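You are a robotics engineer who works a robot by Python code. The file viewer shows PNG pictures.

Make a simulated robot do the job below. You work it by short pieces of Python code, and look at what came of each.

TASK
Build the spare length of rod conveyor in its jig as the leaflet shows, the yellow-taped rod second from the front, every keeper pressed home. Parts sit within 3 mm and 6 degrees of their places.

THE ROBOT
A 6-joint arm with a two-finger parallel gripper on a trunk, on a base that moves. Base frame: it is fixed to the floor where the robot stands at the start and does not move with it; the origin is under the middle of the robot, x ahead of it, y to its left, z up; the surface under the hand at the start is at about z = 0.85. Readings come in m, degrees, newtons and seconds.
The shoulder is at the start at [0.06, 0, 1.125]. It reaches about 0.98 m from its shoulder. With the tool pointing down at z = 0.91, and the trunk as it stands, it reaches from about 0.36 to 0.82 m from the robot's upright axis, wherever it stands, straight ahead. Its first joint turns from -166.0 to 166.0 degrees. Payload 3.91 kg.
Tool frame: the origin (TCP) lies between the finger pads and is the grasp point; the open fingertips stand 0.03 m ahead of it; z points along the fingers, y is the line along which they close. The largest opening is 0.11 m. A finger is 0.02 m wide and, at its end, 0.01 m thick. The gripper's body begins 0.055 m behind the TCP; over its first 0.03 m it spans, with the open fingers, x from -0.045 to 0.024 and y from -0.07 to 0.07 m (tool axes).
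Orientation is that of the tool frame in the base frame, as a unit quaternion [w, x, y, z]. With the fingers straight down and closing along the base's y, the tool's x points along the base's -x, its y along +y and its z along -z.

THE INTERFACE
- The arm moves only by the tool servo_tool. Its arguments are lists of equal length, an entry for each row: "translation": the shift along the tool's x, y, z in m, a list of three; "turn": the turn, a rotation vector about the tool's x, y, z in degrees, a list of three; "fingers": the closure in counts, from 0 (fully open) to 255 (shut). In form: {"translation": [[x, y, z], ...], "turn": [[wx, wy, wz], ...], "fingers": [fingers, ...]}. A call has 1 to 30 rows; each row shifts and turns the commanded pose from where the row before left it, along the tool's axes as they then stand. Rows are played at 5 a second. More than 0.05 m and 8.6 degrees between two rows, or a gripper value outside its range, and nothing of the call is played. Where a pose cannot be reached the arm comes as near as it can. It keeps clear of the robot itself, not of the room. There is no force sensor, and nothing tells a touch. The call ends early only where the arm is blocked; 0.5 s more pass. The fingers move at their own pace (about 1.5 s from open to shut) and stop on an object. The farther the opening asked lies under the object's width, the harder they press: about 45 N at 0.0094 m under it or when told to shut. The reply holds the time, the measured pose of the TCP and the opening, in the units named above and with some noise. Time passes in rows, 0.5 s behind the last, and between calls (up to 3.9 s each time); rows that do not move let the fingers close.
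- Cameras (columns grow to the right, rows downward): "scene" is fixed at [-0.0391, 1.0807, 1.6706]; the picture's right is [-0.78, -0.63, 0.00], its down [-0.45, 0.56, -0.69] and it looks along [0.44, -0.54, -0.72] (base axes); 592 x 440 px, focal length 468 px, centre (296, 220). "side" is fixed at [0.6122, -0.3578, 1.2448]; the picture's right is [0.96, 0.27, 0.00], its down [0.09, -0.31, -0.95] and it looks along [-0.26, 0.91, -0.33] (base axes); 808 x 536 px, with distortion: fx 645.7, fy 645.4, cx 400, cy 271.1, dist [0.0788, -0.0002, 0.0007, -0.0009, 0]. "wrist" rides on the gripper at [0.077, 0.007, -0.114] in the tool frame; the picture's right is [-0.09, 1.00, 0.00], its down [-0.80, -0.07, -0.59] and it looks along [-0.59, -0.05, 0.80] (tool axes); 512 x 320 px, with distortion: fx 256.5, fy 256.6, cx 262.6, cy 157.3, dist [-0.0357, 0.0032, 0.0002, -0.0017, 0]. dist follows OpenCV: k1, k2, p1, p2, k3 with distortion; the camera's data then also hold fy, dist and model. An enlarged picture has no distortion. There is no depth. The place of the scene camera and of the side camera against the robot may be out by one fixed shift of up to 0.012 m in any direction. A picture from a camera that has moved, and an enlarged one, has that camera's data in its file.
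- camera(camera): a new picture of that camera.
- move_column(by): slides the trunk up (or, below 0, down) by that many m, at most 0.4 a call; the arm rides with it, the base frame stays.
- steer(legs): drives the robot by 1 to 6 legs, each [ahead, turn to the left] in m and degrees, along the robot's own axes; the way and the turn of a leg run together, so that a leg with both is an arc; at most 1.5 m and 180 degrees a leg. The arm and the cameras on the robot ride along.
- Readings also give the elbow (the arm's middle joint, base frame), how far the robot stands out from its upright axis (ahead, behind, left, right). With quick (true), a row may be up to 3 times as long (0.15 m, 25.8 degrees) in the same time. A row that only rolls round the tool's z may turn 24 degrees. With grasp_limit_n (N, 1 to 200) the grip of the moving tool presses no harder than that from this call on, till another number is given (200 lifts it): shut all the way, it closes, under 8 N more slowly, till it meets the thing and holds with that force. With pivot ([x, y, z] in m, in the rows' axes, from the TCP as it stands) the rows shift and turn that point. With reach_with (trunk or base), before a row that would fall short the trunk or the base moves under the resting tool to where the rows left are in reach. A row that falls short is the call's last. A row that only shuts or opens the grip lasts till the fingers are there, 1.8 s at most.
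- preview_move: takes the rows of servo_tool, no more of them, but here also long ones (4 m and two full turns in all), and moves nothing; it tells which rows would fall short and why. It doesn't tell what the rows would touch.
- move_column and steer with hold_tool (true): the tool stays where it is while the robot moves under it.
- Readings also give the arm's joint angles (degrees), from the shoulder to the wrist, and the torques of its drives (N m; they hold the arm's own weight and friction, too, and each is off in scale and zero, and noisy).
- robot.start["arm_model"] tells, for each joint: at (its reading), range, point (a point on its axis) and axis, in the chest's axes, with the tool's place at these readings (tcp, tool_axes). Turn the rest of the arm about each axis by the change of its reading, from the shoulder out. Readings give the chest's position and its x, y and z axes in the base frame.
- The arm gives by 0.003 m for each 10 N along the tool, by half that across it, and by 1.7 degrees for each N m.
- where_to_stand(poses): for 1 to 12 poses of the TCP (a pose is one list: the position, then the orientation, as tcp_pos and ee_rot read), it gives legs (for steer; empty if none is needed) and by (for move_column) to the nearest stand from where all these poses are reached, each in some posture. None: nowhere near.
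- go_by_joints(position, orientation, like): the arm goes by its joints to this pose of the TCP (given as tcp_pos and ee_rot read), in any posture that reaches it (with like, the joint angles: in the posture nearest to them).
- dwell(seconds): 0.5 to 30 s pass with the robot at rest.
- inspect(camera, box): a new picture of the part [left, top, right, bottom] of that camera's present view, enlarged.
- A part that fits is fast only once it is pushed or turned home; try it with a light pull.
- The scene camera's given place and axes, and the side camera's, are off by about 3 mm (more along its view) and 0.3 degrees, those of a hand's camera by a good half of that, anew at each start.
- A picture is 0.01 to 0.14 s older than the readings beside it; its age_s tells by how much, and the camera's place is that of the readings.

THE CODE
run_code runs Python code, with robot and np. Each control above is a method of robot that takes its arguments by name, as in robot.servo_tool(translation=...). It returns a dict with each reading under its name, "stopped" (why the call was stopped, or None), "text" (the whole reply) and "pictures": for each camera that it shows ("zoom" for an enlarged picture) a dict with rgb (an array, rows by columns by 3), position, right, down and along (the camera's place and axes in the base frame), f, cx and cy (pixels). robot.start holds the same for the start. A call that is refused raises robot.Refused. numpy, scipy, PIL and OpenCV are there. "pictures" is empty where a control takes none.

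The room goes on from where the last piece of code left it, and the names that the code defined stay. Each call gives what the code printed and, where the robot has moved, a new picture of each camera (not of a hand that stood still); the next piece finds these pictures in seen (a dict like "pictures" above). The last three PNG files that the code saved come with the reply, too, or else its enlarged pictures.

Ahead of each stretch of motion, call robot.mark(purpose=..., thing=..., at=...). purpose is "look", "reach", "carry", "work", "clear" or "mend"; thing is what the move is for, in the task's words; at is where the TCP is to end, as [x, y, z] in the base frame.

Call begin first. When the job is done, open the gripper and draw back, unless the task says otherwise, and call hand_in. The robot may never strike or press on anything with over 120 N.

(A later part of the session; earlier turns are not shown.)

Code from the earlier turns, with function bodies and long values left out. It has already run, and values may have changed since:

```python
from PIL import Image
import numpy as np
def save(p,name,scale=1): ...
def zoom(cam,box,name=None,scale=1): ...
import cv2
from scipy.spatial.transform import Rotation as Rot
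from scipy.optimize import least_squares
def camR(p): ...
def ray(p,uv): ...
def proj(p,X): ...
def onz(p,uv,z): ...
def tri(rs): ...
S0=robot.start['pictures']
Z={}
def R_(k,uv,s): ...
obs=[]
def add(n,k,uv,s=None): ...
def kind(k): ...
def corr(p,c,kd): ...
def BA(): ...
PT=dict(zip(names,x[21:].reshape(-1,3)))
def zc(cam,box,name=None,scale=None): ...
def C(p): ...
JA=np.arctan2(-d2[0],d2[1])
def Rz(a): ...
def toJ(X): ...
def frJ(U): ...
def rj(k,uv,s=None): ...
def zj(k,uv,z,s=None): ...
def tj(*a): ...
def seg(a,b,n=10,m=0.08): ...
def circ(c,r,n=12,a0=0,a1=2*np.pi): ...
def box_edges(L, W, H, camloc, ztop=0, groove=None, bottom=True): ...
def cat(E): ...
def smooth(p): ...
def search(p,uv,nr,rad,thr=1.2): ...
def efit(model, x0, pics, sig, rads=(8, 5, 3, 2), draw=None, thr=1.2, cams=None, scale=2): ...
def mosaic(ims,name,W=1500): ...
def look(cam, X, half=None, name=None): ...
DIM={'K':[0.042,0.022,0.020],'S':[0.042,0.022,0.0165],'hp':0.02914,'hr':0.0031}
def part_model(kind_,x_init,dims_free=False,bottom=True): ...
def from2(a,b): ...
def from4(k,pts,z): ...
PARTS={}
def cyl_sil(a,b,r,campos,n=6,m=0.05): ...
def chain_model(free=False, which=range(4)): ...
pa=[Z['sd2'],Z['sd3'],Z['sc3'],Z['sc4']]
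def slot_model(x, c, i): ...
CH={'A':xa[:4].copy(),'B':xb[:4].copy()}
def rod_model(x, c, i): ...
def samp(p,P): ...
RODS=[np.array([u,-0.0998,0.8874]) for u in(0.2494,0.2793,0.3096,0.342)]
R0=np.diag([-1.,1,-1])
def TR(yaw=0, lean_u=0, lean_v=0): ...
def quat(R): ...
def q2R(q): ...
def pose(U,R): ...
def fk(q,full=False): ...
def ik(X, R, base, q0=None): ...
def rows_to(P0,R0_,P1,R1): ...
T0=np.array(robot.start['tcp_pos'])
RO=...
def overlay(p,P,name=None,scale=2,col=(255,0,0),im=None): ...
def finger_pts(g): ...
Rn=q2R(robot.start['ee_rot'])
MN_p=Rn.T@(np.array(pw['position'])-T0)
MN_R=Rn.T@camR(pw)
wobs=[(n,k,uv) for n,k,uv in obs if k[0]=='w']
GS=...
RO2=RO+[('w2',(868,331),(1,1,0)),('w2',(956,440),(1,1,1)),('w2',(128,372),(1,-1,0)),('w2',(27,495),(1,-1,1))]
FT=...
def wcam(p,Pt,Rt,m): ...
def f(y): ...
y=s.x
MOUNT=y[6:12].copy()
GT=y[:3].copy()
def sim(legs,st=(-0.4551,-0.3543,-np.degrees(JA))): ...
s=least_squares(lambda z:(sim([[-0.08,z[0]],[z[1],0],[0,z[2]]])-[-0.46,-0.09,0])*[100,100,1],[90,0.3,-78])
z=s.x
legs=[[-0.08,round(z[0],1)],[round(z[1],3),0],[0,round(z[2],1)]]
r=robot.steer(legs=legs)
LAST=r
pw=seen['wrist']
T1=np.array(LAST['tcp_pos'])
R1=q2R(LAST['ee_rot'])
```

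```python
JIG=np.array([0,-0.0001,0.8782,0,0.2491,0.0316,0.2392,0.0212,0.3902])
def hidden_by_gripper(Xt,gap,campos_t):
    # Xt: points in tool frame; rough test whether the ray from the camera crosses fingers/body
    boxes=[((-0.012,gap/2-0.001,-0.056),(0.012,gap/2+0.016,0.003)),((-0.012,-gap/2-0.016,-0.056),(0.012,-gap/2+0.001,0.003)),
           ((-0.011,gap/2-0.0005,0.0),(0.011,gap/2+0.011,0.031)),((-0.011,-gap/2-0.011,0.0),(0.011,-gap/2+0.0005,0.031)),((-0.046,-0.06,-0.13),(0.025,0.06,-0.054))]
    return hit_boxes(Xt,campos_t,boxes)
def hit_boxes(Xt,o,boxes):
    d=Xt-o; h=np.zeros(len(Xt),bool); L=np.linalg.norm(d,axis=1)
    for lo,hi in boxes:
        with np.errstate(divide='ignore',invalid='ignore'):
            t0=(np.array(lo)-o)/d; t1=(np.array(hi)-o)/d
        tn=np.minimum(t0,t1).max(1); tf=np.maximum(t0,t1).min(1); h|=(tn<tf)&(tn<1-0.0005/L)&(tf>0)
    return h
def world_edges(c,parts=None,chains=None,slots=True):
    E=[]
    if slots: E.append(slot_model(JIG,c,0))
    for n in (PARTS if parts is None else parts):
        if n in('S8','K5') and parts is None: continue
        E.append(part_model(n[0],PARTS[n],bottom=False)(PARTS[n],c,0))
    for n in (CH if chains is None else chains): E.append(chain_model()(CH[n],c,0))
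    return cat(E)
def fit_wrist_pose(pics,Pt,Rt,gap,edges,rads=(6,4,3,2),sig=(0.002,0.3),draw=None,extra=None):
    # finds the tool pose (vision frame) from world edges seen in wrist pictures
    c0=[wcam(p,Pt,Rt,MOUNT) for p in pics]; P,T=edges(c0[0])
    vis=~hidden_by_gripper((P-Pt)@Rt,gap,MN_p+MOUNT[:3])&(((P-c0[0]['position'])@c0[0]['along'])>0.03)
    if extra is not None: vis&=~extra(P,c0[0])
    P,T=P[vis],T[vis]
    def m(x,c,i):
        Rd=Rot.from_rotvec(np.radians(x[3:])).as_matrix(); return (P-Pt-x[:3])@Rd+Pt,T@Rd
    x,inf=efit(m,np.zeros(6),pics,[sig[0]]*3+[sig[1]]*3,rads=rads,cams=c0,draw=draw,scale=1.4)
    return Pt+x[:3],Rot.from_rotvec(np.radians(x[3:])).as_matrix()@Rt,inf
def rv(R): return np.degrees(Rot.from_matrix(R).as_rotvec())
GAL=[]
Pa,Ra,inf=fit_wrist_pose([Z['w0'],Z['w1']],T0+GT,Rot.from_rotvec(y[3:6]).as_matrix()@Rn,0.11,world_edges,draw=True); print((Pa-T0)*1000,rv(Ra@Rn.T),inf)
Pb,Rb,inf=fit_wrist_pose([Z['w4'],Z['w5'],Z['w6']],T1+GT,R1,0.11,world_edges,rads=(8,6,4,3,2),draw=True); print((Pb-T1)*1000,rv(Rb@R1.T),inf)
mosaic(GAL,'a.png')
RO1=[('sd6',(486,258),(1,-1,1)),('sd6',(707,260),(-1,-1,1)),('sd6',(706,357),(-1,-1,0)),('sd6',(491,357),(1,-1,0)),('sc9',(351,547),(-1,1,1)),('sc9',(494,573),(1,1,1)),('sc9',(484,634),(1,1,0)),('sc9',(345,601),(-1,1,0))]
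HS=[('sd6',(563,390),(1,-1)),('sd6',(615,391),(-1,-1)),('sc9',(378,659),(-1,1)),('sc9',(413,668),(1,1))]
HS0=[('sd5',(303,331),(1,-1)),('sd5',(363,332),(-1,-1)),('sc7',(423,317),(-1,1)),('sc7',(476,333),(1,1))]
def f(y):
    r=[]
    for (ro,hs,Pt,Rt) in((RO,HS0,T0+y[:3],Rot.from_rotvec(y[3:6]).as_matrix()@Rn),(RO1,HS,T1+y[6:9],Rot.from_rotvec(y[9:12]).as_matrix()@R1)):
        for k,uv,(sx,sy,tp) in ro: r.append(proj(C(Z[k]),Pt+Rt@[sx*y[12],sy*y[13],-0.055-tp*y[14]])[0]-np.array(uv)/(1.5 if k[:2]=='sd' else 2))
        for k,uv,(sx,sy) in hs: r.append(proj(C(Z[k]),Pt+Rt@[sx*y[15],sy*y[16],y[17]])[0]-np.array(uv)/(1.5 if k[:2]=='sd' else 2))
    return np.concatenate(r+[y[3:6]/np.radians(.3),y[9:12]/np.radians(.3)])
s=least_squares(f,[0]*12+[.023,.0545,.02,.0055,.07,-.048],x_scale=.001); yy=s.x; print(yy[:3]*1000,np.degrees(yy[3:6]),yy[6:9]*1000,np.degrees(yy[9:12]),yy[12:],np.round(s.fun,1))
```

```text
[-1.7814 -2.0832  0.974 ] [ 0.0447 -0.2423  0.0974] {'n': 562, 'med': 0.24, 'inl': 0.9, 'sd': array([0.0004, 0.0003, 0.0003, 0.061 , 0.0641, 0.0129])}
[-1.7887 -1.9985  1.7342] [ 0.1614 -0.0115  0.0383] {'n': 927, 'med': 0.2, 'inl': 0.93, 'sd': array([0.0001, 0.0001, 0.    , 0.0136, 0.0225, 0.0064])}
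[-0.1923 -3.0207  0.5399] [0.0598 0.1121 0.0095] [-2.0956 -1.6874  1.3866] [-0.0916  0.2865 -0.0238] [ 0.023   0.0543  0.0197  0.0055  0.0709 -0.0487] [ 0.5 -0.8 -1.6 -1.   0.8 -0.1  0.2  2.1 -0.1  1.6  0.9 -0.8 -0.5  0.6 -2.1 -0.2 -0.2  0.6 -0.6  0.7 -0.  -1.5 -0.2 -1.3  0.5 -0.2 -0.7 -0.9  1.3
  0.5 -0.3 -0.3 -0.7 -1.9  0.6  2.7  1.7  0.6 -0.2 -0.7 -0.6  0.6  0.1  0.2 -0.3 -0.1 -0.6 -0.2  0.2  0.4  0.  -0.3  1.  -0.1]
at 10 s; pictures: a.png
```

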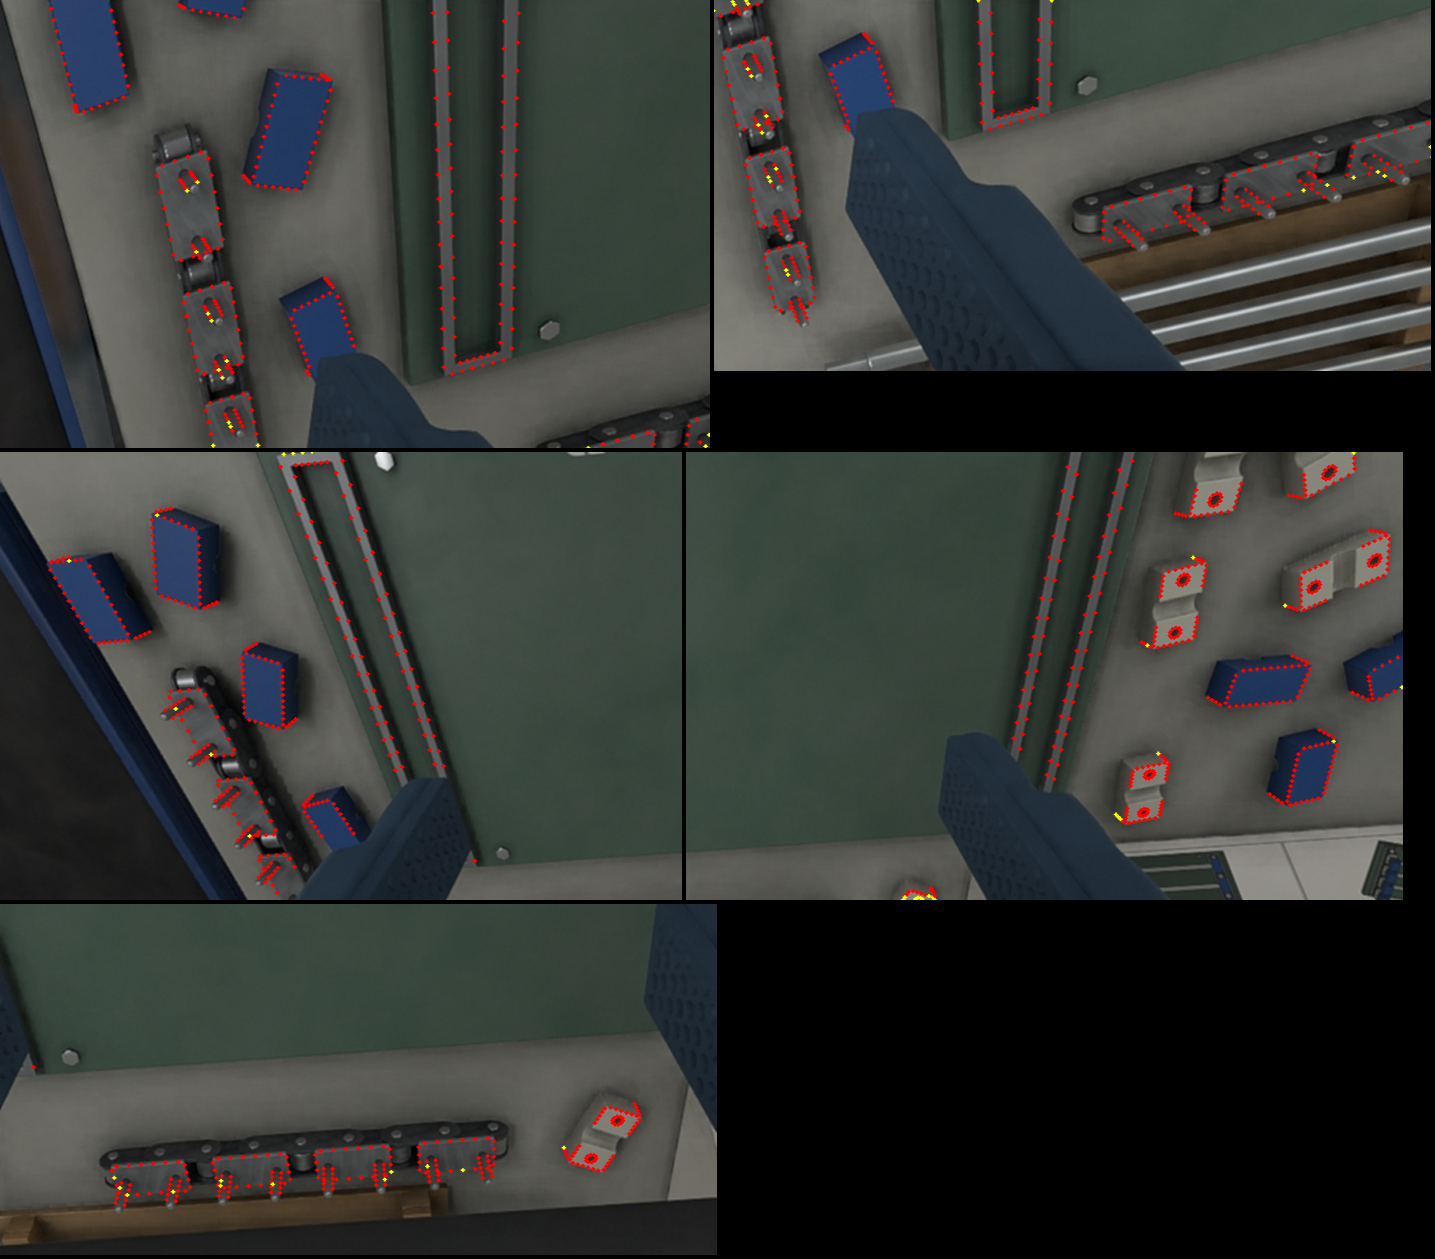

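```python
G=np.array([-0.0018,-0.0020,0.0014]); ZT=0.8612
BASE=(LAST['chest position'][0],LAST['chest position'][1],np.radians(13.3),1.1245)
def st2pose(s): return frJ(s[:3]),TR(s[3],s[4],s[5])
def pose2st(P,R,yawref=0):
    e=Rot.from_matrix(Rz(-JA)@R@R0).as_euler('YXZ',degrees=True); yaw=(e[2]-yawref+180)%360-180+yawref
    return np.array([*toJ(P),yaw,-e[0],e[1]])
def reading(r,yawref=0): return pose2st(np.array(r['tcp_pos'])+G,q2R(r['ee_rot']),yawref)
def cnt(g): return int(np.clip(round(255*(1-g/0.11)),0,255))
def W(s,v=0.2,r=0.0,g=None,w=38): 
    s=list(s)+[0]*(6-len(s)); return dict(s=np.array(s,float),v=v,r=r,g=g,w=w)
WT=np.array([1,1,1,.004,.004,.004])
def plan(s0,wps,g0,acc=0.45):
    pts=[np.array(s0,float)]+[w['s'] for w in wps]; n=len(wps)
    L=[max(np.linalg.norm((pts[i+1]-pts[i])*WT),1e-9) for i in range(n)]
    cut=[(0,0)]+[(min(wps[i]['r']/L[i],0.5 if i>0 and wps[i-1]['r']>0 else 0.8),min(wps[i]['r']/L[i+1],0.5 if wps[i+1]['r']>0 else 0.7)) for i in range(n-1)]+[(0,0)]
    S=[pts[0]];K=[0]
    for i in range(n):
        a,b=pts[i],pts[i+1]; t0=cut[i][1]; t1=1-cut[i+1][0]
        for t in np.linspace(t0,t1,60)[1:]: S.append(a+(b-a)*t);K.append(i)
        if i<n-1 and cut[i+1][0]>0:
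            p0=a+(b-a)*t1; p2=b+(pts[i+2]-b)*cut[i+1][1]
            for t in np.linspace(0,1,41)[1:]: S.append((1-t)**2*p0+2*t*(1-t)*b+t*t*p2);K.append(i if t<0.75 else i+1)
    S=np.array(S);K=np.array(K); keep=np.r_[True,np.linalg.norm(np.diff(S,axis=0)*WT,axis=1)>1e-9]; S=S[keep];K=K[keep]
    d=np.diff(S,axis=0); ds=np.linalg.norm(d*WT,axis=1); dp=np.linalg.norm(d[:,:3],axis=1); da=np.linalg.norm(d[:,3:],axis=1)*1.05
    vm=np.array([ds[j]/max(dp[j]/wps[K[j+1]]['v'],da[j]/wps[K[j+1]]['w'],1e-9) for j in range(len(ds))])
    V=np.r_[0.01,np.minimum(vm[:-1],vm[1:]),0.004]
    for j in range(len(ds)): V[j+1]=min(V[j+1],np.sqrt(V[j]**2+2*acc*ds[j]))
    for j in range(len(ds))[::-1]: V[j]=min(V[j],np.sqrt(V[j+1]**2+2*acc*ds[j]))
    T=np.r_[0,np.cumsum(2*ds/(V[:-1]+V[1:]))]; N=max(1,int(np.ceil(T[-1]/0.2-1e-6))); tt=np.linspace(0,T[-1],N+1)[1:]
    out=np.stack([np.interp(tt,T,S[:,c]) for c in range(6)],1); ks=K[np.minimum(np.searchsorted(T,tt),len(K)-1)]
    gs=[];g=g0
    for w in wps:
        if w['g'] is not None: g=w['g']
        gs.append(g)
    return out,[gs[k] for k in ks]
def to_rows(s0,states):
    P,R=st2pose(s0); tr=[];tu=[]
    for s in states:
        P2,R2=st2pose(s); t,w=rows_to(P,R,P2,R2); tr.append(t);tu.append(w);P,R=P2,R2
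    return tr,tu
CUR=reading(LAST); GAP=0.11; LOG=[]
def play(states,gaps,**kw):
    global CUR,GAP,LAST
    states=list(states); n=int(np.ceil(len(states)/30)); idx=np.array_split(np.arange(len(states)),n)
    for ii in idx:
        ss=[states[i] for i in ii]; gg=[gaps[i] for i in ii]; tr,tu=to_rows(CUR,ss)
        r=robot.servo_tool(translation=tr,turn=tu,fingers=[cnt(g) for g in gg],**kw); LAST=r; CUR=np.array(ss[-1]); GAP=gg[-1]
        m=reading(r,CUR[3]); LOG.append((r['clock'],CUR.copy(),m,r['finger_gap'],r['joint torques'],r['joint angles']))
        print('t',r['clock'],'rows',len(ii),'at',np.round(m,4),'err mm/deg',np.round((m-CUR)*[1e3,1e3,1e3,1,1,1],2),'gap',r['finger_gap'],r['stopped'] or '')
        if r['stopped']: print(r['text']); raise RuntimeError('stopped')
    return r
def go(wps,grip=None,**kw):
    st,gs=plan(CUR,wps,GAP); st=list(st)
    if grip is not None: st.append(st[-1]); gs.append(grip)
    return play(st,gs,**kw)
def setgrip(g,**kw): return play([CUR.copy()],[g],**kw)
def mark(p,t,U): robot.mark(purpose=p,thing=t,at=[round(float(a),4) for a in frJ(np.array(U[:3]))-G])
def boxpts(lo,hi,st=0.008):
    ax=[np.linspace(a,b,max(2,int(np.ceil((b-a)/st))+1)) for a,b in zip(lo,hi)]; P=np.stack(np.meshgrid(*ax),-1).reshape(-1,3)
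    return P[np.any(np.isclose(P,lo)|np.isclose(P,hi),axis=1)]
def cylpts(a,b,r,n=6):
    a=np.array(a,float);b=np.array(b,float);z=(b-a)/np.linalg.norm(b-a); x=np.cross(z,[0.3,0.5,0.81]);x/=np.linalg.norm(x);y=np.cross(z,x)
    t=np.linspace(0,2*np.pi,20,endpoint=False)[:,None]; return np.concatenate([a+(b-a)*k+r*(np.cos(t)*x+np.sin(t)*y) for k in np.linspace(0,1,n)])
BODY=np.concatenate([boxpts((-.025,-.057,-.105),(.025,.057,-.055)),boxpts((-.046,-.024,-.115),(-.023,.024,-.058)),cylpts((0,0,-.105),(0,0,-.17),.04),boxpts((.03,-.018,-.15),(.102,.032,-.105))])
def fingpts(g):
    P=np.concatenate([boxpts((-.01,g/2,.003),(.01,g/2+.01,.03),.003),boxpts((-.013,g/2,-.065),(.013,g/2+.016,.003),.006)]); return np.concatenate([P,P*[1,-1,1]])
def dbox(P,c,R,h):
    q=np.abs((P-c)@R)-h; return (np.linalg.norm(np.maximum(q,0),axis=1)+np.minimum(q.max(1),0)).min()
LEAF=(np.array([(0.152+0.303)/2,0.383,(0.863+1.128)/2]),Rot.from_euler('y',29.7,degrees=True).as_matrix(),np.array([0.003,0.21,0.154]))
def obstacles(skip=()):
    O={'leaflet':LEAF,'stand':(np.array([.25,.383,.862]),np.eye(3),np.array([.097,.207,.003])),'wall':(np.array([.472,0,1]),np.eye(3),np.array([.1,2,1])),
       'bottle':(np.array([.2207,-.4803,.96]),np.eye(3),np.array([.042,.042,.1])),'table':(np.array([.11,0.1,.8112]),np.eye(3),np.array([.254,.47,.05])),
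       'trolley':(np.array([.13,-.68,.77]),np.eye(3),np.array([.26,.303,.105])),'jig':(np.array([0,0,.8662]),np.eye(3),np.array([.13,.224,.005])),
       'rack':(np.array([.295,-.0998,.864]),np.eye(3),np.array([.064,.145,.003]))}
    for s in(-1,1): O['slot%d'%s]=(np.array([0,s*.1951,.8747]),np.eye(3),np.array([.1246,.0158,.0035])); O['comb%d'%s]=(np.array([.295,-.0998+s*.125,.875]),np.eye(3),np.array([.062,.008,.013]))
    for n,p in PARTS.items(): h=DIM[n[0]]; O[n]=(np.array([p[0],p[1],p[2]-h[2]/2]),Rz(np.radians(p[3])),np.array(h)/2)
    for n,p in CH.items(): O['chain'+n]=(np.array([p[0],p[1],p[2]-.0103]),Rz(np.radians(p[3])),np.array([.1185,.011,.0103])); O['pins'+n]=(np.array([p[0],p[1],p[2]+.0128]),Rz(np.radians(p[3])),np.array([.1045,.0025,.0128]))
    for i,p in enumerate(RODS): O['rod%d'%i]=(np.array(p[:3]),np.eye(3),np.array([.007,.2055,.006]))
    return {k:v for k,v in O.items() if k not in skip}
def clear(states,gaps,skip=(),held=None,heldskip=(),show=5,arm=True):
    O=obstacles(skip); best={}; q=None; qs=[]
    for i,(s,g) in enumerate(zip(states,gaps)):
        P,R=st2pose(s); sets={'hand':toJ(BODY@R.T+P),'fing':toJ(fingpts(g)@R.T+P)}
        if held is not None: sets['held']=toJ(held@R.T+P)
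        if arm:
            q,e=ik(P-G,R,BASE,q); qs.append(q)
            if e>1: print('unreachable',i,s,np.round(q))
            _,_,pts=fk(q,True); pts=[Rz(BASE[2])@a+[BASE[0],BASE[1],BASE[3]] for a in pts]; wr=pts[4]
            fa=(wr-pts[3]);fa/=np.linalg.norm(fa); ax=np.cross(fa,R[:,2]); ax/=np.linalg.norm(ax)+1e-9
            sets['arm']=toJ(np.concatenate([cylpts(wr-ax*.06,wr+ax*.06,.045),cylpts(wr-fa*.3,wr,.048,12)]))
        for a,Pp in sets.items():
            for n,o in O.items():
                if a=='held' and n in heldskip: continue
                d=dbox(Pp,*o)
                if d<best.get((a,n),(9,0))[0]: best[(a,n)]=(d,i)
    b=sorted(best.items(),key=lambda kv:kv[1][0])[:show]
    print('rows',len(states),'clearance mm:',', '.join(f'{k[0]}-{k[1]} {v[0]*1000:.1f}@{v[1]}' for k,v in b))
    if arm: qs=np.array(qs); print('   joints min',np.round(qs.min(0)),'max',np.round(qs.max(0)))
    return b
print(CUR)
a=CH['A']; zg=ZT+0.0105+0.03
wA=[W([a[0],a[1],zg+0.075,a[3]],v=0.22,r=0.05,g=0.033),W([a[0],a[1],zg,a[3]],v=0.08)]
st,gs=plan(CUR,wA,GAP); clear(st,gs); print(st)
```

```text
[-0.0582 -0.0084  1.1685  0.3507 -0.1139  0.0127]
rows 15 clearance mm: fing-chainA 5.5@13, fing-table 10.5@14, fing-K4 11.7@13, fing-pinsA 13.7@11, fing-trolley 34.9@14
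   joints min [ -9.  -3.   0. 100.  -0.  36. -26.] max [ 26.  44.   0. 124.   0.  59.   9.]
[[-0.0542 -0.0166  1.1634  0.3376 -0.1109  0.0124]
 [-0.0438 -0.0376  1.1503  0.3038 -0.1031  0.0115]
 [-0.0281 -0.0696  1.1303  0.2526 -0.0912  0.0102]
 [-0.0118 -0.1027  1.1096  0.1993 -0.0789  0.0088]
 [ 0.0045 -0.1359  1.0889  0.1461 -0.0666  0.0074]
 [ 0.0209 -0.1691  1.0681  0.0929 -0.0543  0.0061]
 [ 0.0372 -0.2023  1.0474  0.0396 -0.042   0.0047]
 [ 0.0535 -0.2355  1.0267 -0.0136 -0.0297  0.0033]
 [ 0.0698 -0.2687  1.006  -0.0668 -0.0174  0.0019]
 [ 0.0845 -0.2985  0.9816 -0.1147 -0.0063  0.0007]
 [ 0.0908 -0.3112  0.9571 -0.1351 -0.0016  0.0002]
 [ 0.0924 -0.3146  0.9415 -0.1406 -0.0003  0.    ]
 [ 0.0929 -0.3156  0.9261 -0.1421  0.      0.    ]
 [ 0.0929 -0.3156  0.9107 -0.1421  0.      0.    ]
 [ 0.0929 -0.3156  0.9017 -0.1421  0.      0.    ]]
at 10 s; pictures: none, as the robot has not moved
```

```python
def wpics(boxes=((106,20,406,207),)):
    return [zc('wrist',list(b)) for b in boxes]
def locate(pics=None,draw=None,edges=world_edges,extra=None,rads=(10,6,4,3,2),sig=(0.002,0.3)):
    pics=pics or wpics(((20,0,276,160),(236,0,492,160),(150,60,370,197)))
    P=np.array(LAST['tcp_pos'])+G; R=q2R(LAST['ee_rot'])
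    P2,R2,inf=fit_wrist_pose(pics,P,R,LAST['finger_gap'],edges,rads=rads,draw=draw,extra=extra,sig=sig)
    s=pose2st(P2,R2,CUR[3]); print('seen',np.round(s,4),'vs cmd',np.round((s-CUR)*[1e3,1e3,1e3,1,1,1],2),'G',np.round((P2-np.array(LAST['tcp_pos']))*1e3,2),'dR',np.round(rv(R2@R.T),2),inf['n'],inf['med'],inf['inl'])
    return s
mark('reach','chain',[a[0],a[1],zg])
go([W([a[0],a[1],zg+0.085,a[3]],v=0.22,r=0.04,g=0.033),W([a[0],a[1],zg+0.04,a[3]],v=0.12)])
s=locate(draw='a.png')
```

```text
t 13.3 rows 13 at [ 0.0945 -0.3161  0.9419 -0.2317 -0.0266 -0.2276] err mm/deg [ 1.62 -0.49  0.2  -0.09 -0.03 -0.23] gap 0.0335 
seen [ 0.095  -0.316   0.9422 -0.1521 -0.1055 -0.0608] vs cmd [ 2.16 -0.4   0.49 -0.01 -0.11 -0.06] G [-1.3  -1.78  1.69] dR [0.14 0.11 0.08] 340 0.22 0.94
at 13 s; pictures: scene, wrist, side, a.png
```

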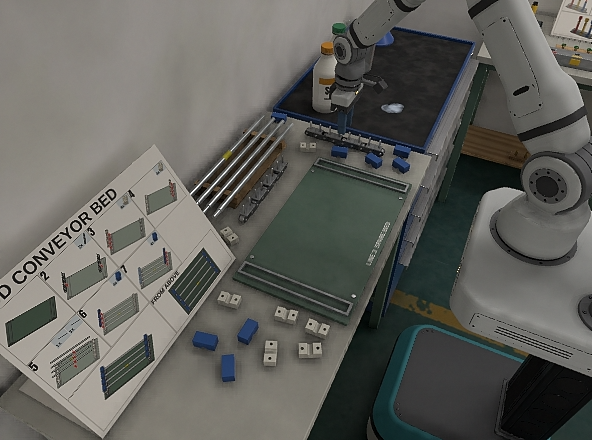

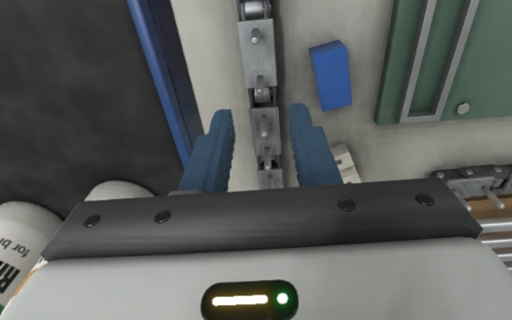

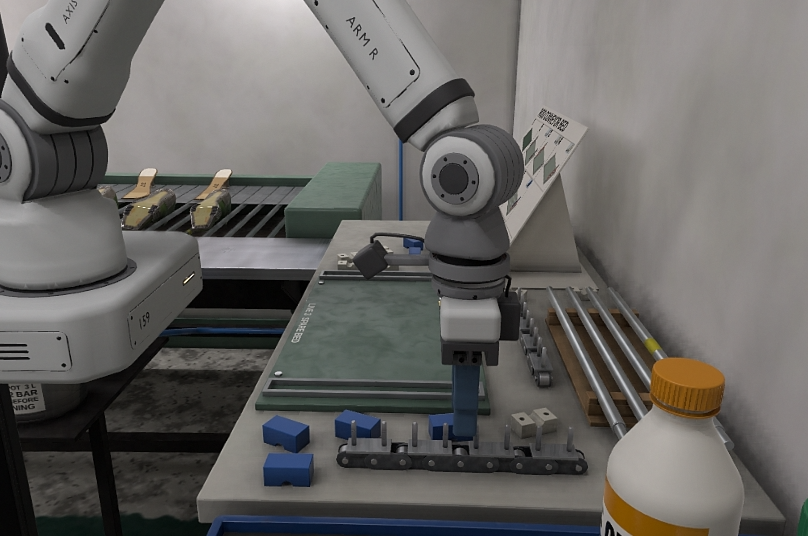

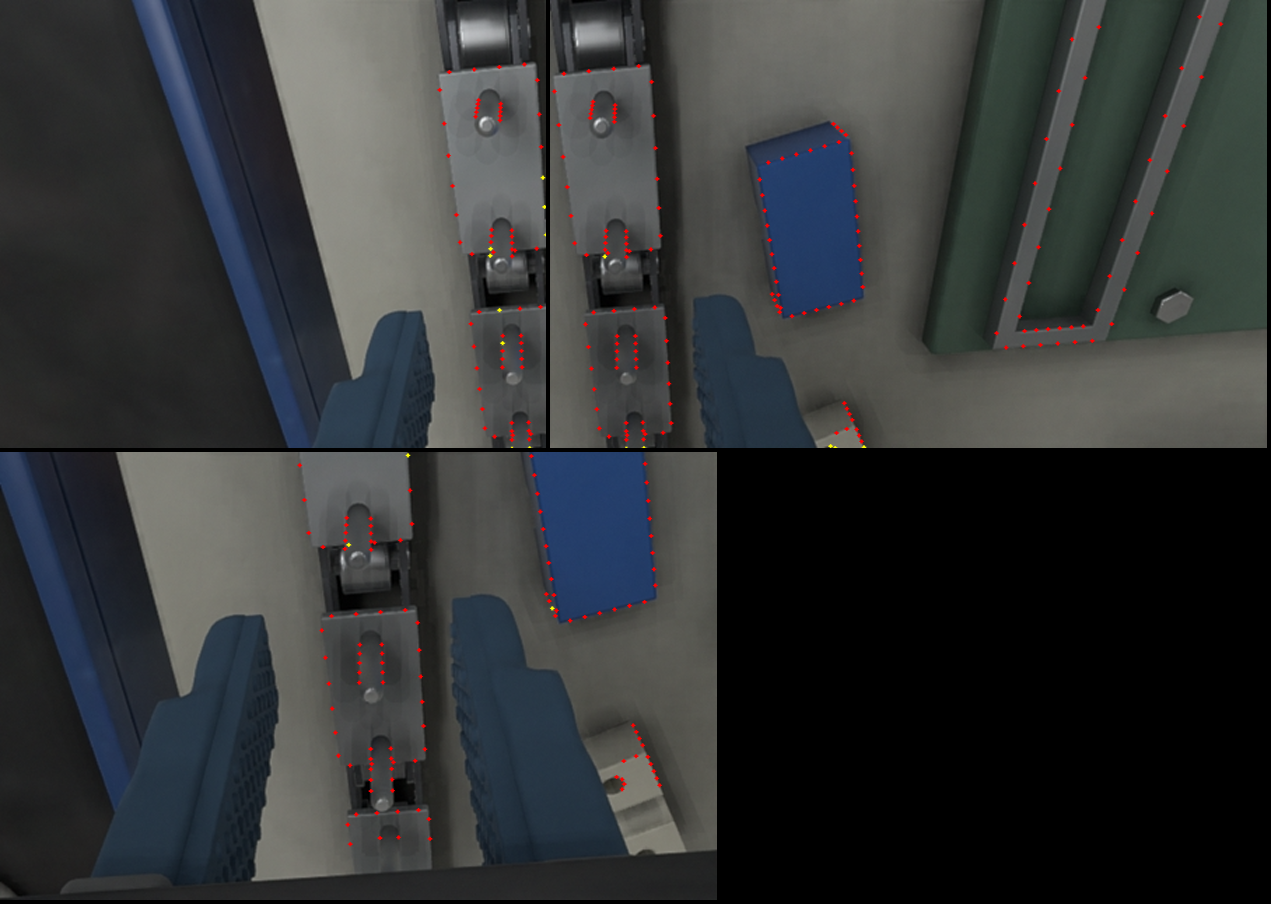

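```python
GD=[0.0231,0.0545,0.0198,0.0098,0.0125,0.0165]
def grip_edges(cl,gap,d):
    a,b,h,fw,hw,ht=d; E=[]; sy=np.sign(cl[1]); sx=np.sign(cl[0]); g=gap/2
    y=sy*b
    E+=[seg((-a,y,-0.055-h),(a,y,-0.055-h),10),seg((-a,y,-0.055),(-a,y,-0.055-h),6,.15),seg((a,y,-0.055),(a,y,-0.055-h),6,.15),
        seg((-a,y,-0.055),(-a+0.007,y,-0.055),3,.2),seg((a,y,-0.055),(a-0.007,y,-0.055),3,.2)]
    if abs(cl[0])>0.05: E+=[seg((sx*a,-b,-0.055),(sx*a,b,-0.055),12),seg((sx*a,-b,-0.055-h),(sx*a,b,-0.055-h),12)]
    return E
def screws(gap,sy): return np.array([[s*0.0055,sy*(gap/2+0.0159),-0.0487] for s in(-1,1)])
def fit_tool_fixed(s0,gap,pics,draw=None,sig=(0.002,0.2)):
    P0,R0_=st2pose(s0)
    def m(x,c,i):
        cl=(np.array(c['position'])-P0)@R0_; P,T=cat(grip_edges(cl,gap,GD)); R=Rot.from_rotvec(np.radians(x[3:6])).as_matrix()@R0_
        return P@R.T+P0+x[:3],T@R.T
    x,inf=efit(m,np.zeros(6),pics,[sig[0]]*3+[sig[1]]*3,rads=(5,3,2),draw=draw,scale=1)
    return pose2st(P0+x[:3],Rot.from_rotvec(np.radians(x[3:6])).as_matrix()@R0_,s0[3]),inf
P,R=st2pose(s)
pf=[look('side',P+[0,0,0.025],half=110),look('scene',P+[0,0,0.025])]
s2,inf=fit_tool_fixed(s,0.0335,pf); print(s2,(s2-s)*[1e3,1e3,1e3,1,1,1],inf)
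ims=[]
for p in pf:
    cl=(C(p)['position']-P)@R
    Q=np.concatenate([finger_pts(0.0335),cat(grip_edges(cl,0.0335,GD))[0],screws(0.0335,np.sign(cl[1]))])@R.T+P
    ims.append(overlay(p,Q,scale=1.5 if p['kind']=='side' else 2))
Image.fromarray(ims[0]).save('a.png');Image.fromarray(ims[1]).save('b.png')
pw=zc('wrist',[170,80,350,192]); c=wcam(pw,P,R,MOUNT); im=cv2.resize(pw['rgb'],None,fx=2,fy=2)
for q in proj(c,finger_pts(0.0335)@R.T+P)*2: cv2.circle(im,(int(q[0]),int(q[1])),2,(255,0,0),-1)
Image.fromarray(im).save('c.png')
```

```text
[ 0.0951 -0.3165  0.942  -0.2113 -0.0916  0.0872] [ 0.0859 -0.5752 -0.1822 -0.0593  0.0139  0.148 ] {'n': 75, 'med': 0.36, 'inl': 0.76, 'sd': array([0.0002, 0.0004, 0.    , 0.1405, 0.1212, 0.0774])}
at 13 s; pictures: a.png, b.png, c.png
```

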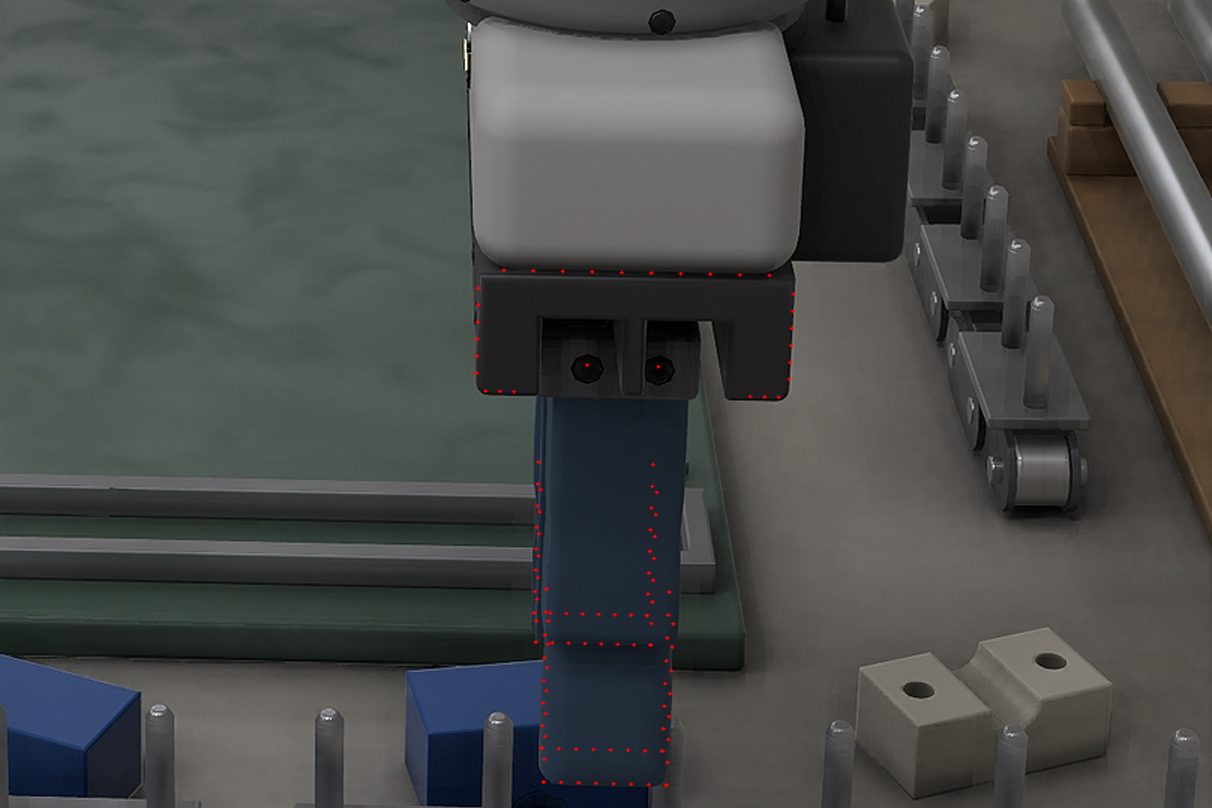

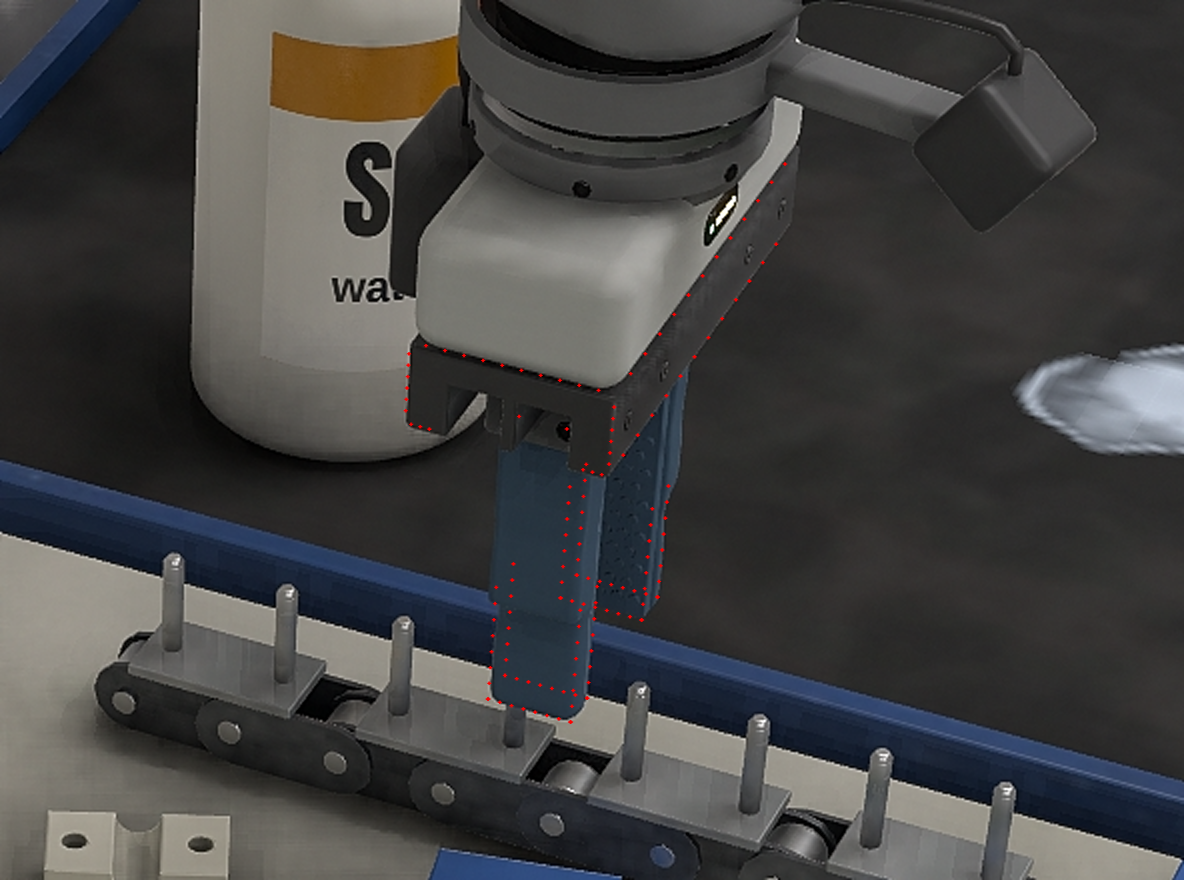

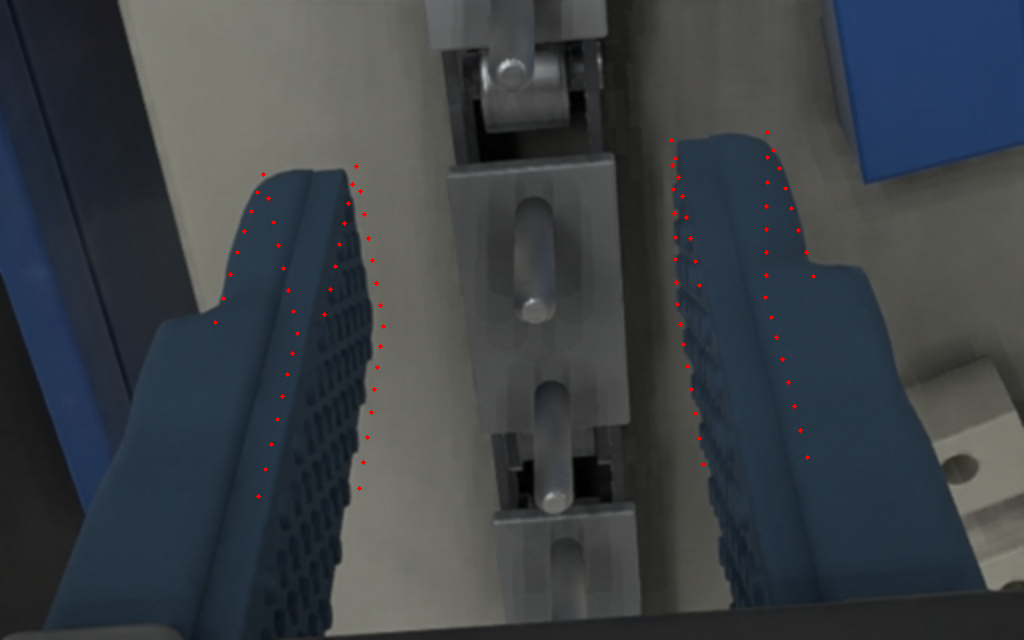

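```python
MOUNT[1]+=0.00035; s[1]-=0.00035
G=np.array([-0.0014,-0.0021,0.0016]); CUR=s.copy()
go([W([a[0],a[1],zg+0.02,a[3]],v=0.08,r=0.008),W([a[0],a[1],zg,a[3]],v=0.06)],grip=0.0)
print(LAST['joint torques'])
CHA=CH.pop('A')
mark('carry','chain',[0,-0.1952,zg+0.010])
go([W([a[0],a[1],zg+0.05,a[3]],v=0.1,r=0.02),W([0,-0.1952,zg+0.05,0],v=0.15,r=0.015),W([0,-0.1952,zg+0.022,0],v=0.08)])
print(LAST['joint torques'])
```

```text
t 15.0 rows 5 at [ 0.0898 -0.3145  0.9004 -0.2315  0.3414 -0.0399] err mm/deg [-3.04  1.1  -1.3  -0.09  0.34 -0.04] gap 0.0215 
[-0.62, -25.27, 0.14, -3.9, 0.04, -0.02, 0.08]
t 17.4 rows 10 at [-0.0017 -0.196   0.9219 -0.2315  0.3414 -0.0399] err mm/deg [-1.69 -0.75 -1.8  -0.23  0.34 -0.04] gap 0.0215 
[-0.61, -21.52, 0.11, -3.71, 0.02, 0.14, 0.1]
at 17 s; pictures: scene, wrist, side
```

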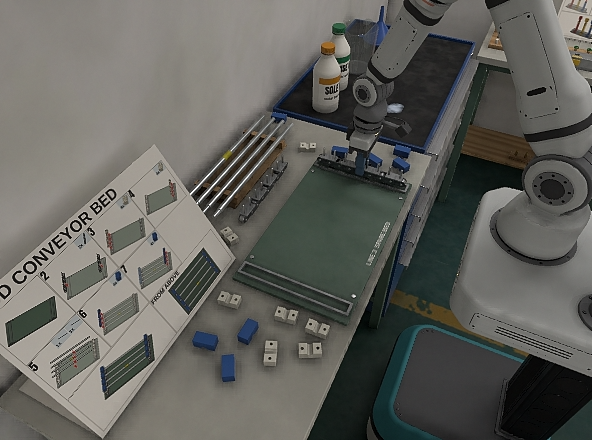

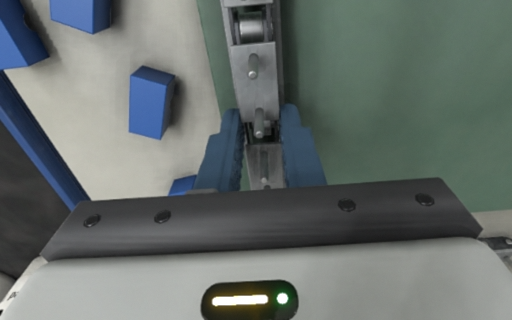

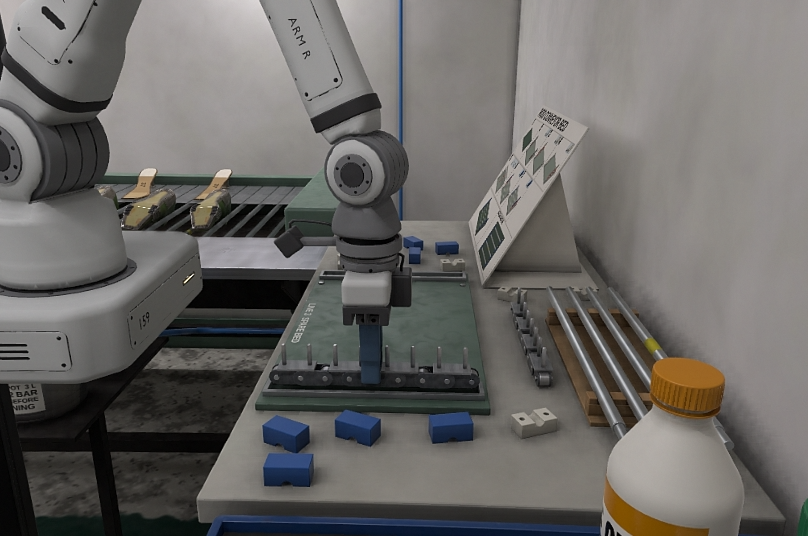

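```python
def pose6(x): return frJ(x[:3]),Rz(JA)@Rot.from_euler('YXZ',[-x[4],x[5],x[3]],degrees=True).as_matrix()
def chain_local(cl,which=range(4)):
    pitch,hp,L,W_,r=DIM['C']; E=[]
    for k in which:
        u=(k-1.5)*pitch
        for s in(-1,1):
            E.append(seg((u+s*L/2,-W_/2,0),(u+s*L/2,W_/2,0),5,0.12)); E.append(seg((u-L/2,s*W_/2,0),(u+L/2,s*W_/2,0),8))
            E+=cyl_sil((u+s*hp/2,0,0.002),(u+s*hp/2,0,0.021),r,cl,6)
    return cat(E)
def part_local(k,bottom=True):
    def f(cl):
        E=box_edges(*DIM[k],cl,groove='top' if k=='S' else None,bottom=bottom)
        if k=='S':
            for s in(-1,1): E.append(circ((s*DIM['hp']/2,0,0),DIM['hr'],12))
        return cat(E)
    return f
def fit_obj(local,x0,pics,tool=None,gap=None,sig=(.002,.002,.002,1,1,1),rads=(8,5,3,2),draw=None,occ=None,scale=1,thr=1.2):
    x0=np.array(list(x0)+[0]*(6-len(x0)),float); o,R=pose6(x0); cams=[];L=[]
    if tool is not None: Pt,Rt=st2pose(tool)
    for p in pics:
        c=wcam(p,Pt,Rt,MOUNT) if p['kind']=='wrist' else C(p); cams.append(c); cp=np.array(c['position'])
        P,T=local((cp-o)@R); Wd=P@R.T+o; vis=((Wd-cp)@c['along'])>0.02
        if tool is not None: vis&=~hidden_by_gripper((Wd-Pt)@Rt,gap,(cp-Pt)@Rt)
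        if occ is not None: vis&=~occ(Wd,cp)
        L.append((P[vis],T[vis]))
    k=[i for i in range(len(pics)) if len(L[i][0])>2]; pics=[pics[i] for i in k];cams=[cams[i] for i in k];L=[L[i] for i in k]
    def m(x,c,i):
        o,R=pose6(x); return L[i][0]@R.T+o,L[i][1]@R.T
    return efit(m,x0,pics,sig,rads=rads,cams=cams,draw=draw,scale=scale,thr=thr)
s=locate()
P,R=st2pose(s)
pf=[look('side',P+[0,0,0.025],half=110),look('scene',P+[0,0,0.025])]
s2,inf=fit_tool_fixed(s,0.0215,pf); print('fixed',s2,(s2-s)*[1e3,1e3,1e3,1,1,1],inf['inl'])
def chain_pics(v,z): return [look('side',frJ([-0.06,v,z]),half=75),look('side',frJ([0.06,v,z]),half=75),look('scene',frJ([0,v,z]),half=60)]
pc=chain_pics(-0.195,0.905)
xc,inf=fit_obj(chain_local,[0.001,-0.196,0.9025,0,0,0],pc,s,0.0215,draw='a.png',rads=(10,6,4,2)); print(xc,inf)
save(pc[0],'b.png',1.5)
```

```text
seen [-0.0014 -0.1951  0.9221 -0.2911  0.4584 -0.1207] vs cmd [-1.39  0.05 -1.61 -0.29  0.46 -0.12] G [-1.29 -1.25  1.79] dR [-0.05 -0.13 -0.06] 128 0.42 0.82
fixed [-0.0017 -0.1965  0.9228 -0.173   0.2636  0.065 ] [-0.3007 -1.3137  0.7425  0.1181 -0.1949  0.1857] 0.83
[ 0.0007 -0.1942  0.9019  0.1252 -0.3746  6.7133] {'n': 344, 'med': 0.34, 'inl': 0.84, 'sd': array([0.    , 0.0001, 0.    , 0.045 , 0.0293, 0.1025])}
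at 17 s; pictures: a.png, b.png
```

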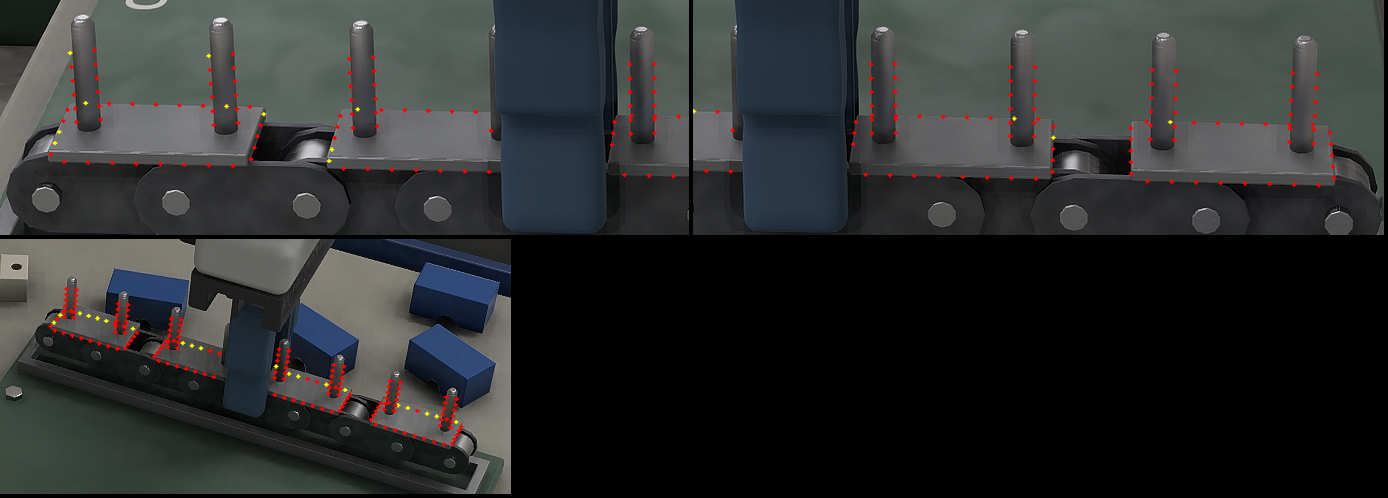

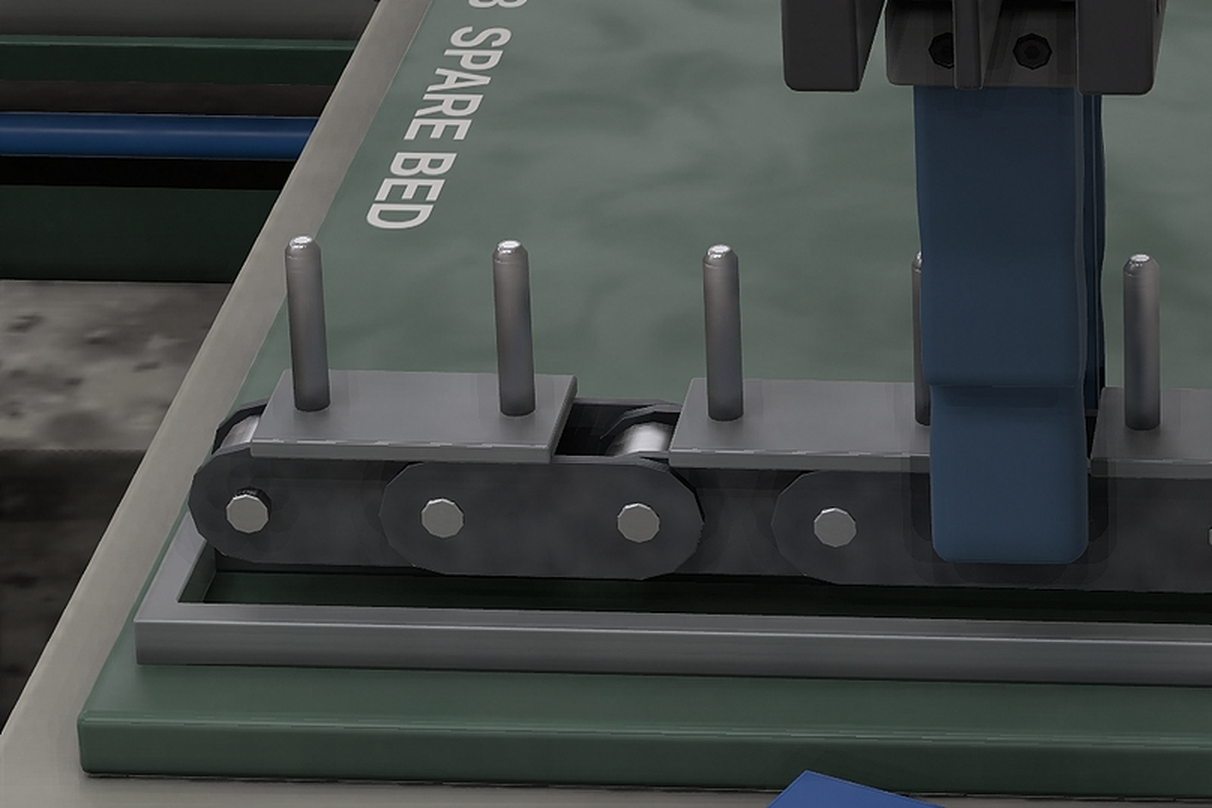

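```python
CD=[0.0274,0.0098,-0.0116,0.0028,0.002,0.0255,0.0015]
def chain_local(cl,which=range(4),cd=None,axles=True):
    pitch,hp,L,W_,r=DIM['C']; ap,ay,az,ar,th,ph,pr=CD if cd is None else cd; E=[]; sy=np.sign(cl[1])
    for k in which:
        u=(k-1.5)*pitch
        for s in(-1,1):
            E.append(seg((u+s*L/2,-W_/2,0),(u+s*L/2,W_/2,0),5,0.12))
            near=(s==sy and abs(cl[1])>0.03)
            E.append(seg((u-L/2,s*W_/2,-th*near),(u+L/2,s*W_/2,-th*near),8))
            E+=cyl_sil((u+s*hp/2,0,0.002),(u+s*hp/2,0,0.022),r,cl,6)
    if abs(cl[1])>0.1 and axles:
        t=np.linspace(0,2*np.pi,10,endpoint=False)
        for k in range(-4,5): E.append((np.array([k*ap,sy*ay,az])+ar*np.stack([np.cos(t),0*t,np.sin(t)],1),np.stack([-np.sin(t),0*t,np.cos(t)],1)))
    return cat(E)
o,R=pose6(list(CHA)+[0,0])
def m(x,c,i):
    P,T=chain_local((np.array(c['position'])-o)@R,cd=list(x)+CD[5:]); return P@R.T+o,T@R.T
xx,inf=efit(m,CD[:5],pa,[.001]*5,rads=(5,3,2)); print(xx,inf['inl']); CD[:5]=xx
xc,inf=fit_obj(chain_local,[0.0007,-0.1955,0.9028,0,-0.3,0],pc+wpics(((170,0,350,112),(170,80,350,192))),s,0.0215,draw='a.png',rads=(6,4,3,2)); print(xc,inf)
xc2,inf=fit_obj(chain_local,[0.0007,-0.1955,0.9028,0,-0.3,0],pc,s,0.0215,rads=(6,4,3,2)); print(xc2,inf)
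```

```text
[ 0.0274  0.0098 -0.0119  0.0029  0.0024] 0.96
[ 0.0007 -0.1952  0.9036 -0.3261 -0.1111  0.1826] {'n': 593, 'med': 0.21, 'inl': 0.92, 'sd': array([0.    , 0.    , 0.    , 0.0204, 0.0126, 0.084 ])}
[ 0.0007 -0.1953  0.9037 -0.3161 -0.1134  0.2983] {'n': 525, 'med': 0.18, 'inl': 0.96, 'sd': array([0.    , 0.    , 0.    , 0.0206, 0.0124, 0.0884])}
at 17 s; pictures: a.png
```

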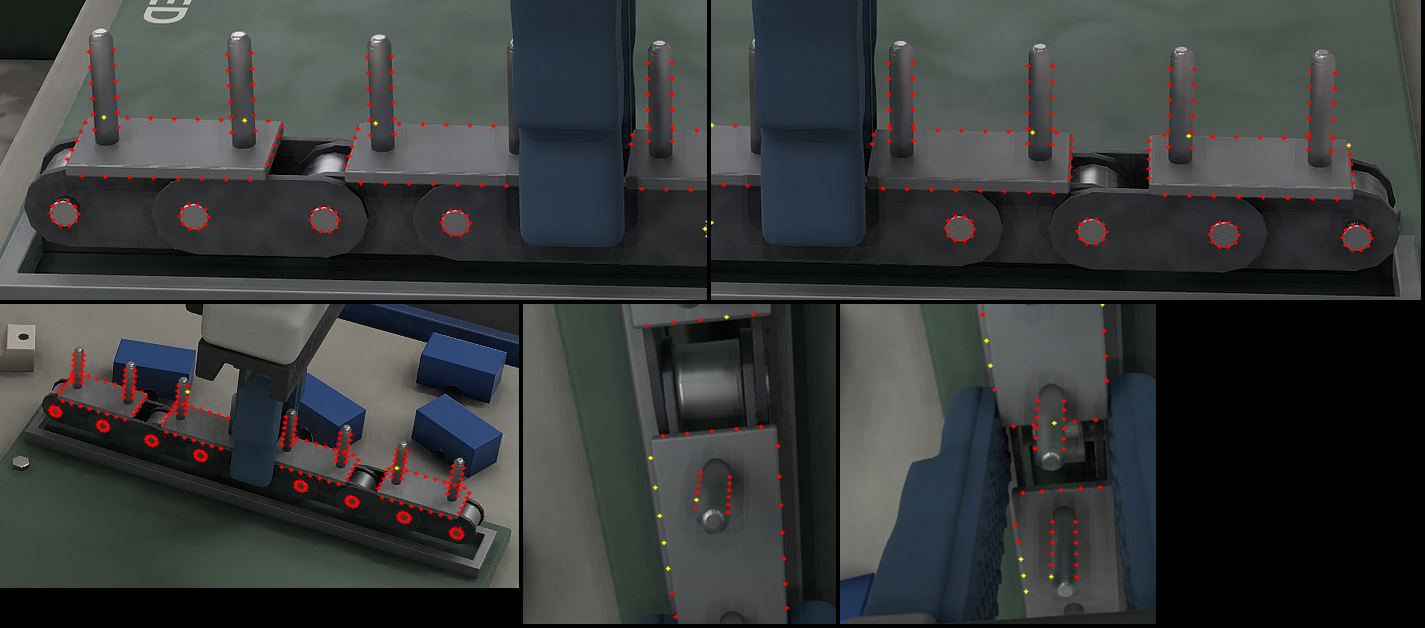

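```python
def shifted(s,xm,xt):
    # tool state that brings the held thing from pose xm to pose xt
    P,R=st2pose(s); o,Ro=pose6(np.array(xm)); o2,R2=pose6(np.array(list(xt)+[0]*(6-len(xt)),float)); D=R2@Ro.T
    return pose2st(o2+D@(P-o),D@R,s[3])
CUR=np.array([-0.0016,-0.1957,0.9226,-0.28,0.33,0.0])
xm=xc2.copy(); xm[5]=0
t1=shifted(CUR,xm,[0,-0.1952,0.9010]); t2=shifted(CUR,xm,[0,-0.1952,0.8913])
go([W(t1,v=0.008),W(t2,v=0.02)])
print(LAST['joint torques'])
pc=chain_pics(-0.195,0.895)
xc,inf=fit_obj(chain_local,[0,-0.1952,0.8918,0,0,0],pc,CUR,0.0215,rads=(6,4,3,2),draw='a.png'); print(xc,inf)
```

```text
t 18.9 rows 5 at [-0.003  -0.1945  0.9105  0.2369  0.3417 -0.0385] err mm/deg [-0.68  1.12  0.26  0.2  -0.1  -0.04] gap 0.0215 
[-0.62, -20.88, 0.08, -3.69, 0.09, 0.13, 0.09]
[ 0.0001 -0.1952  0.8921  0.1603 -0.044   0.3134] {'n': 524, 'med': 0.26, 'inl': 0.94, 'sd': array([0.    , 0.    , 0.    , 0.0238, 0.0145, 0.0885])}
at 19 s; pictures: scene, wrist, side, a.png
```

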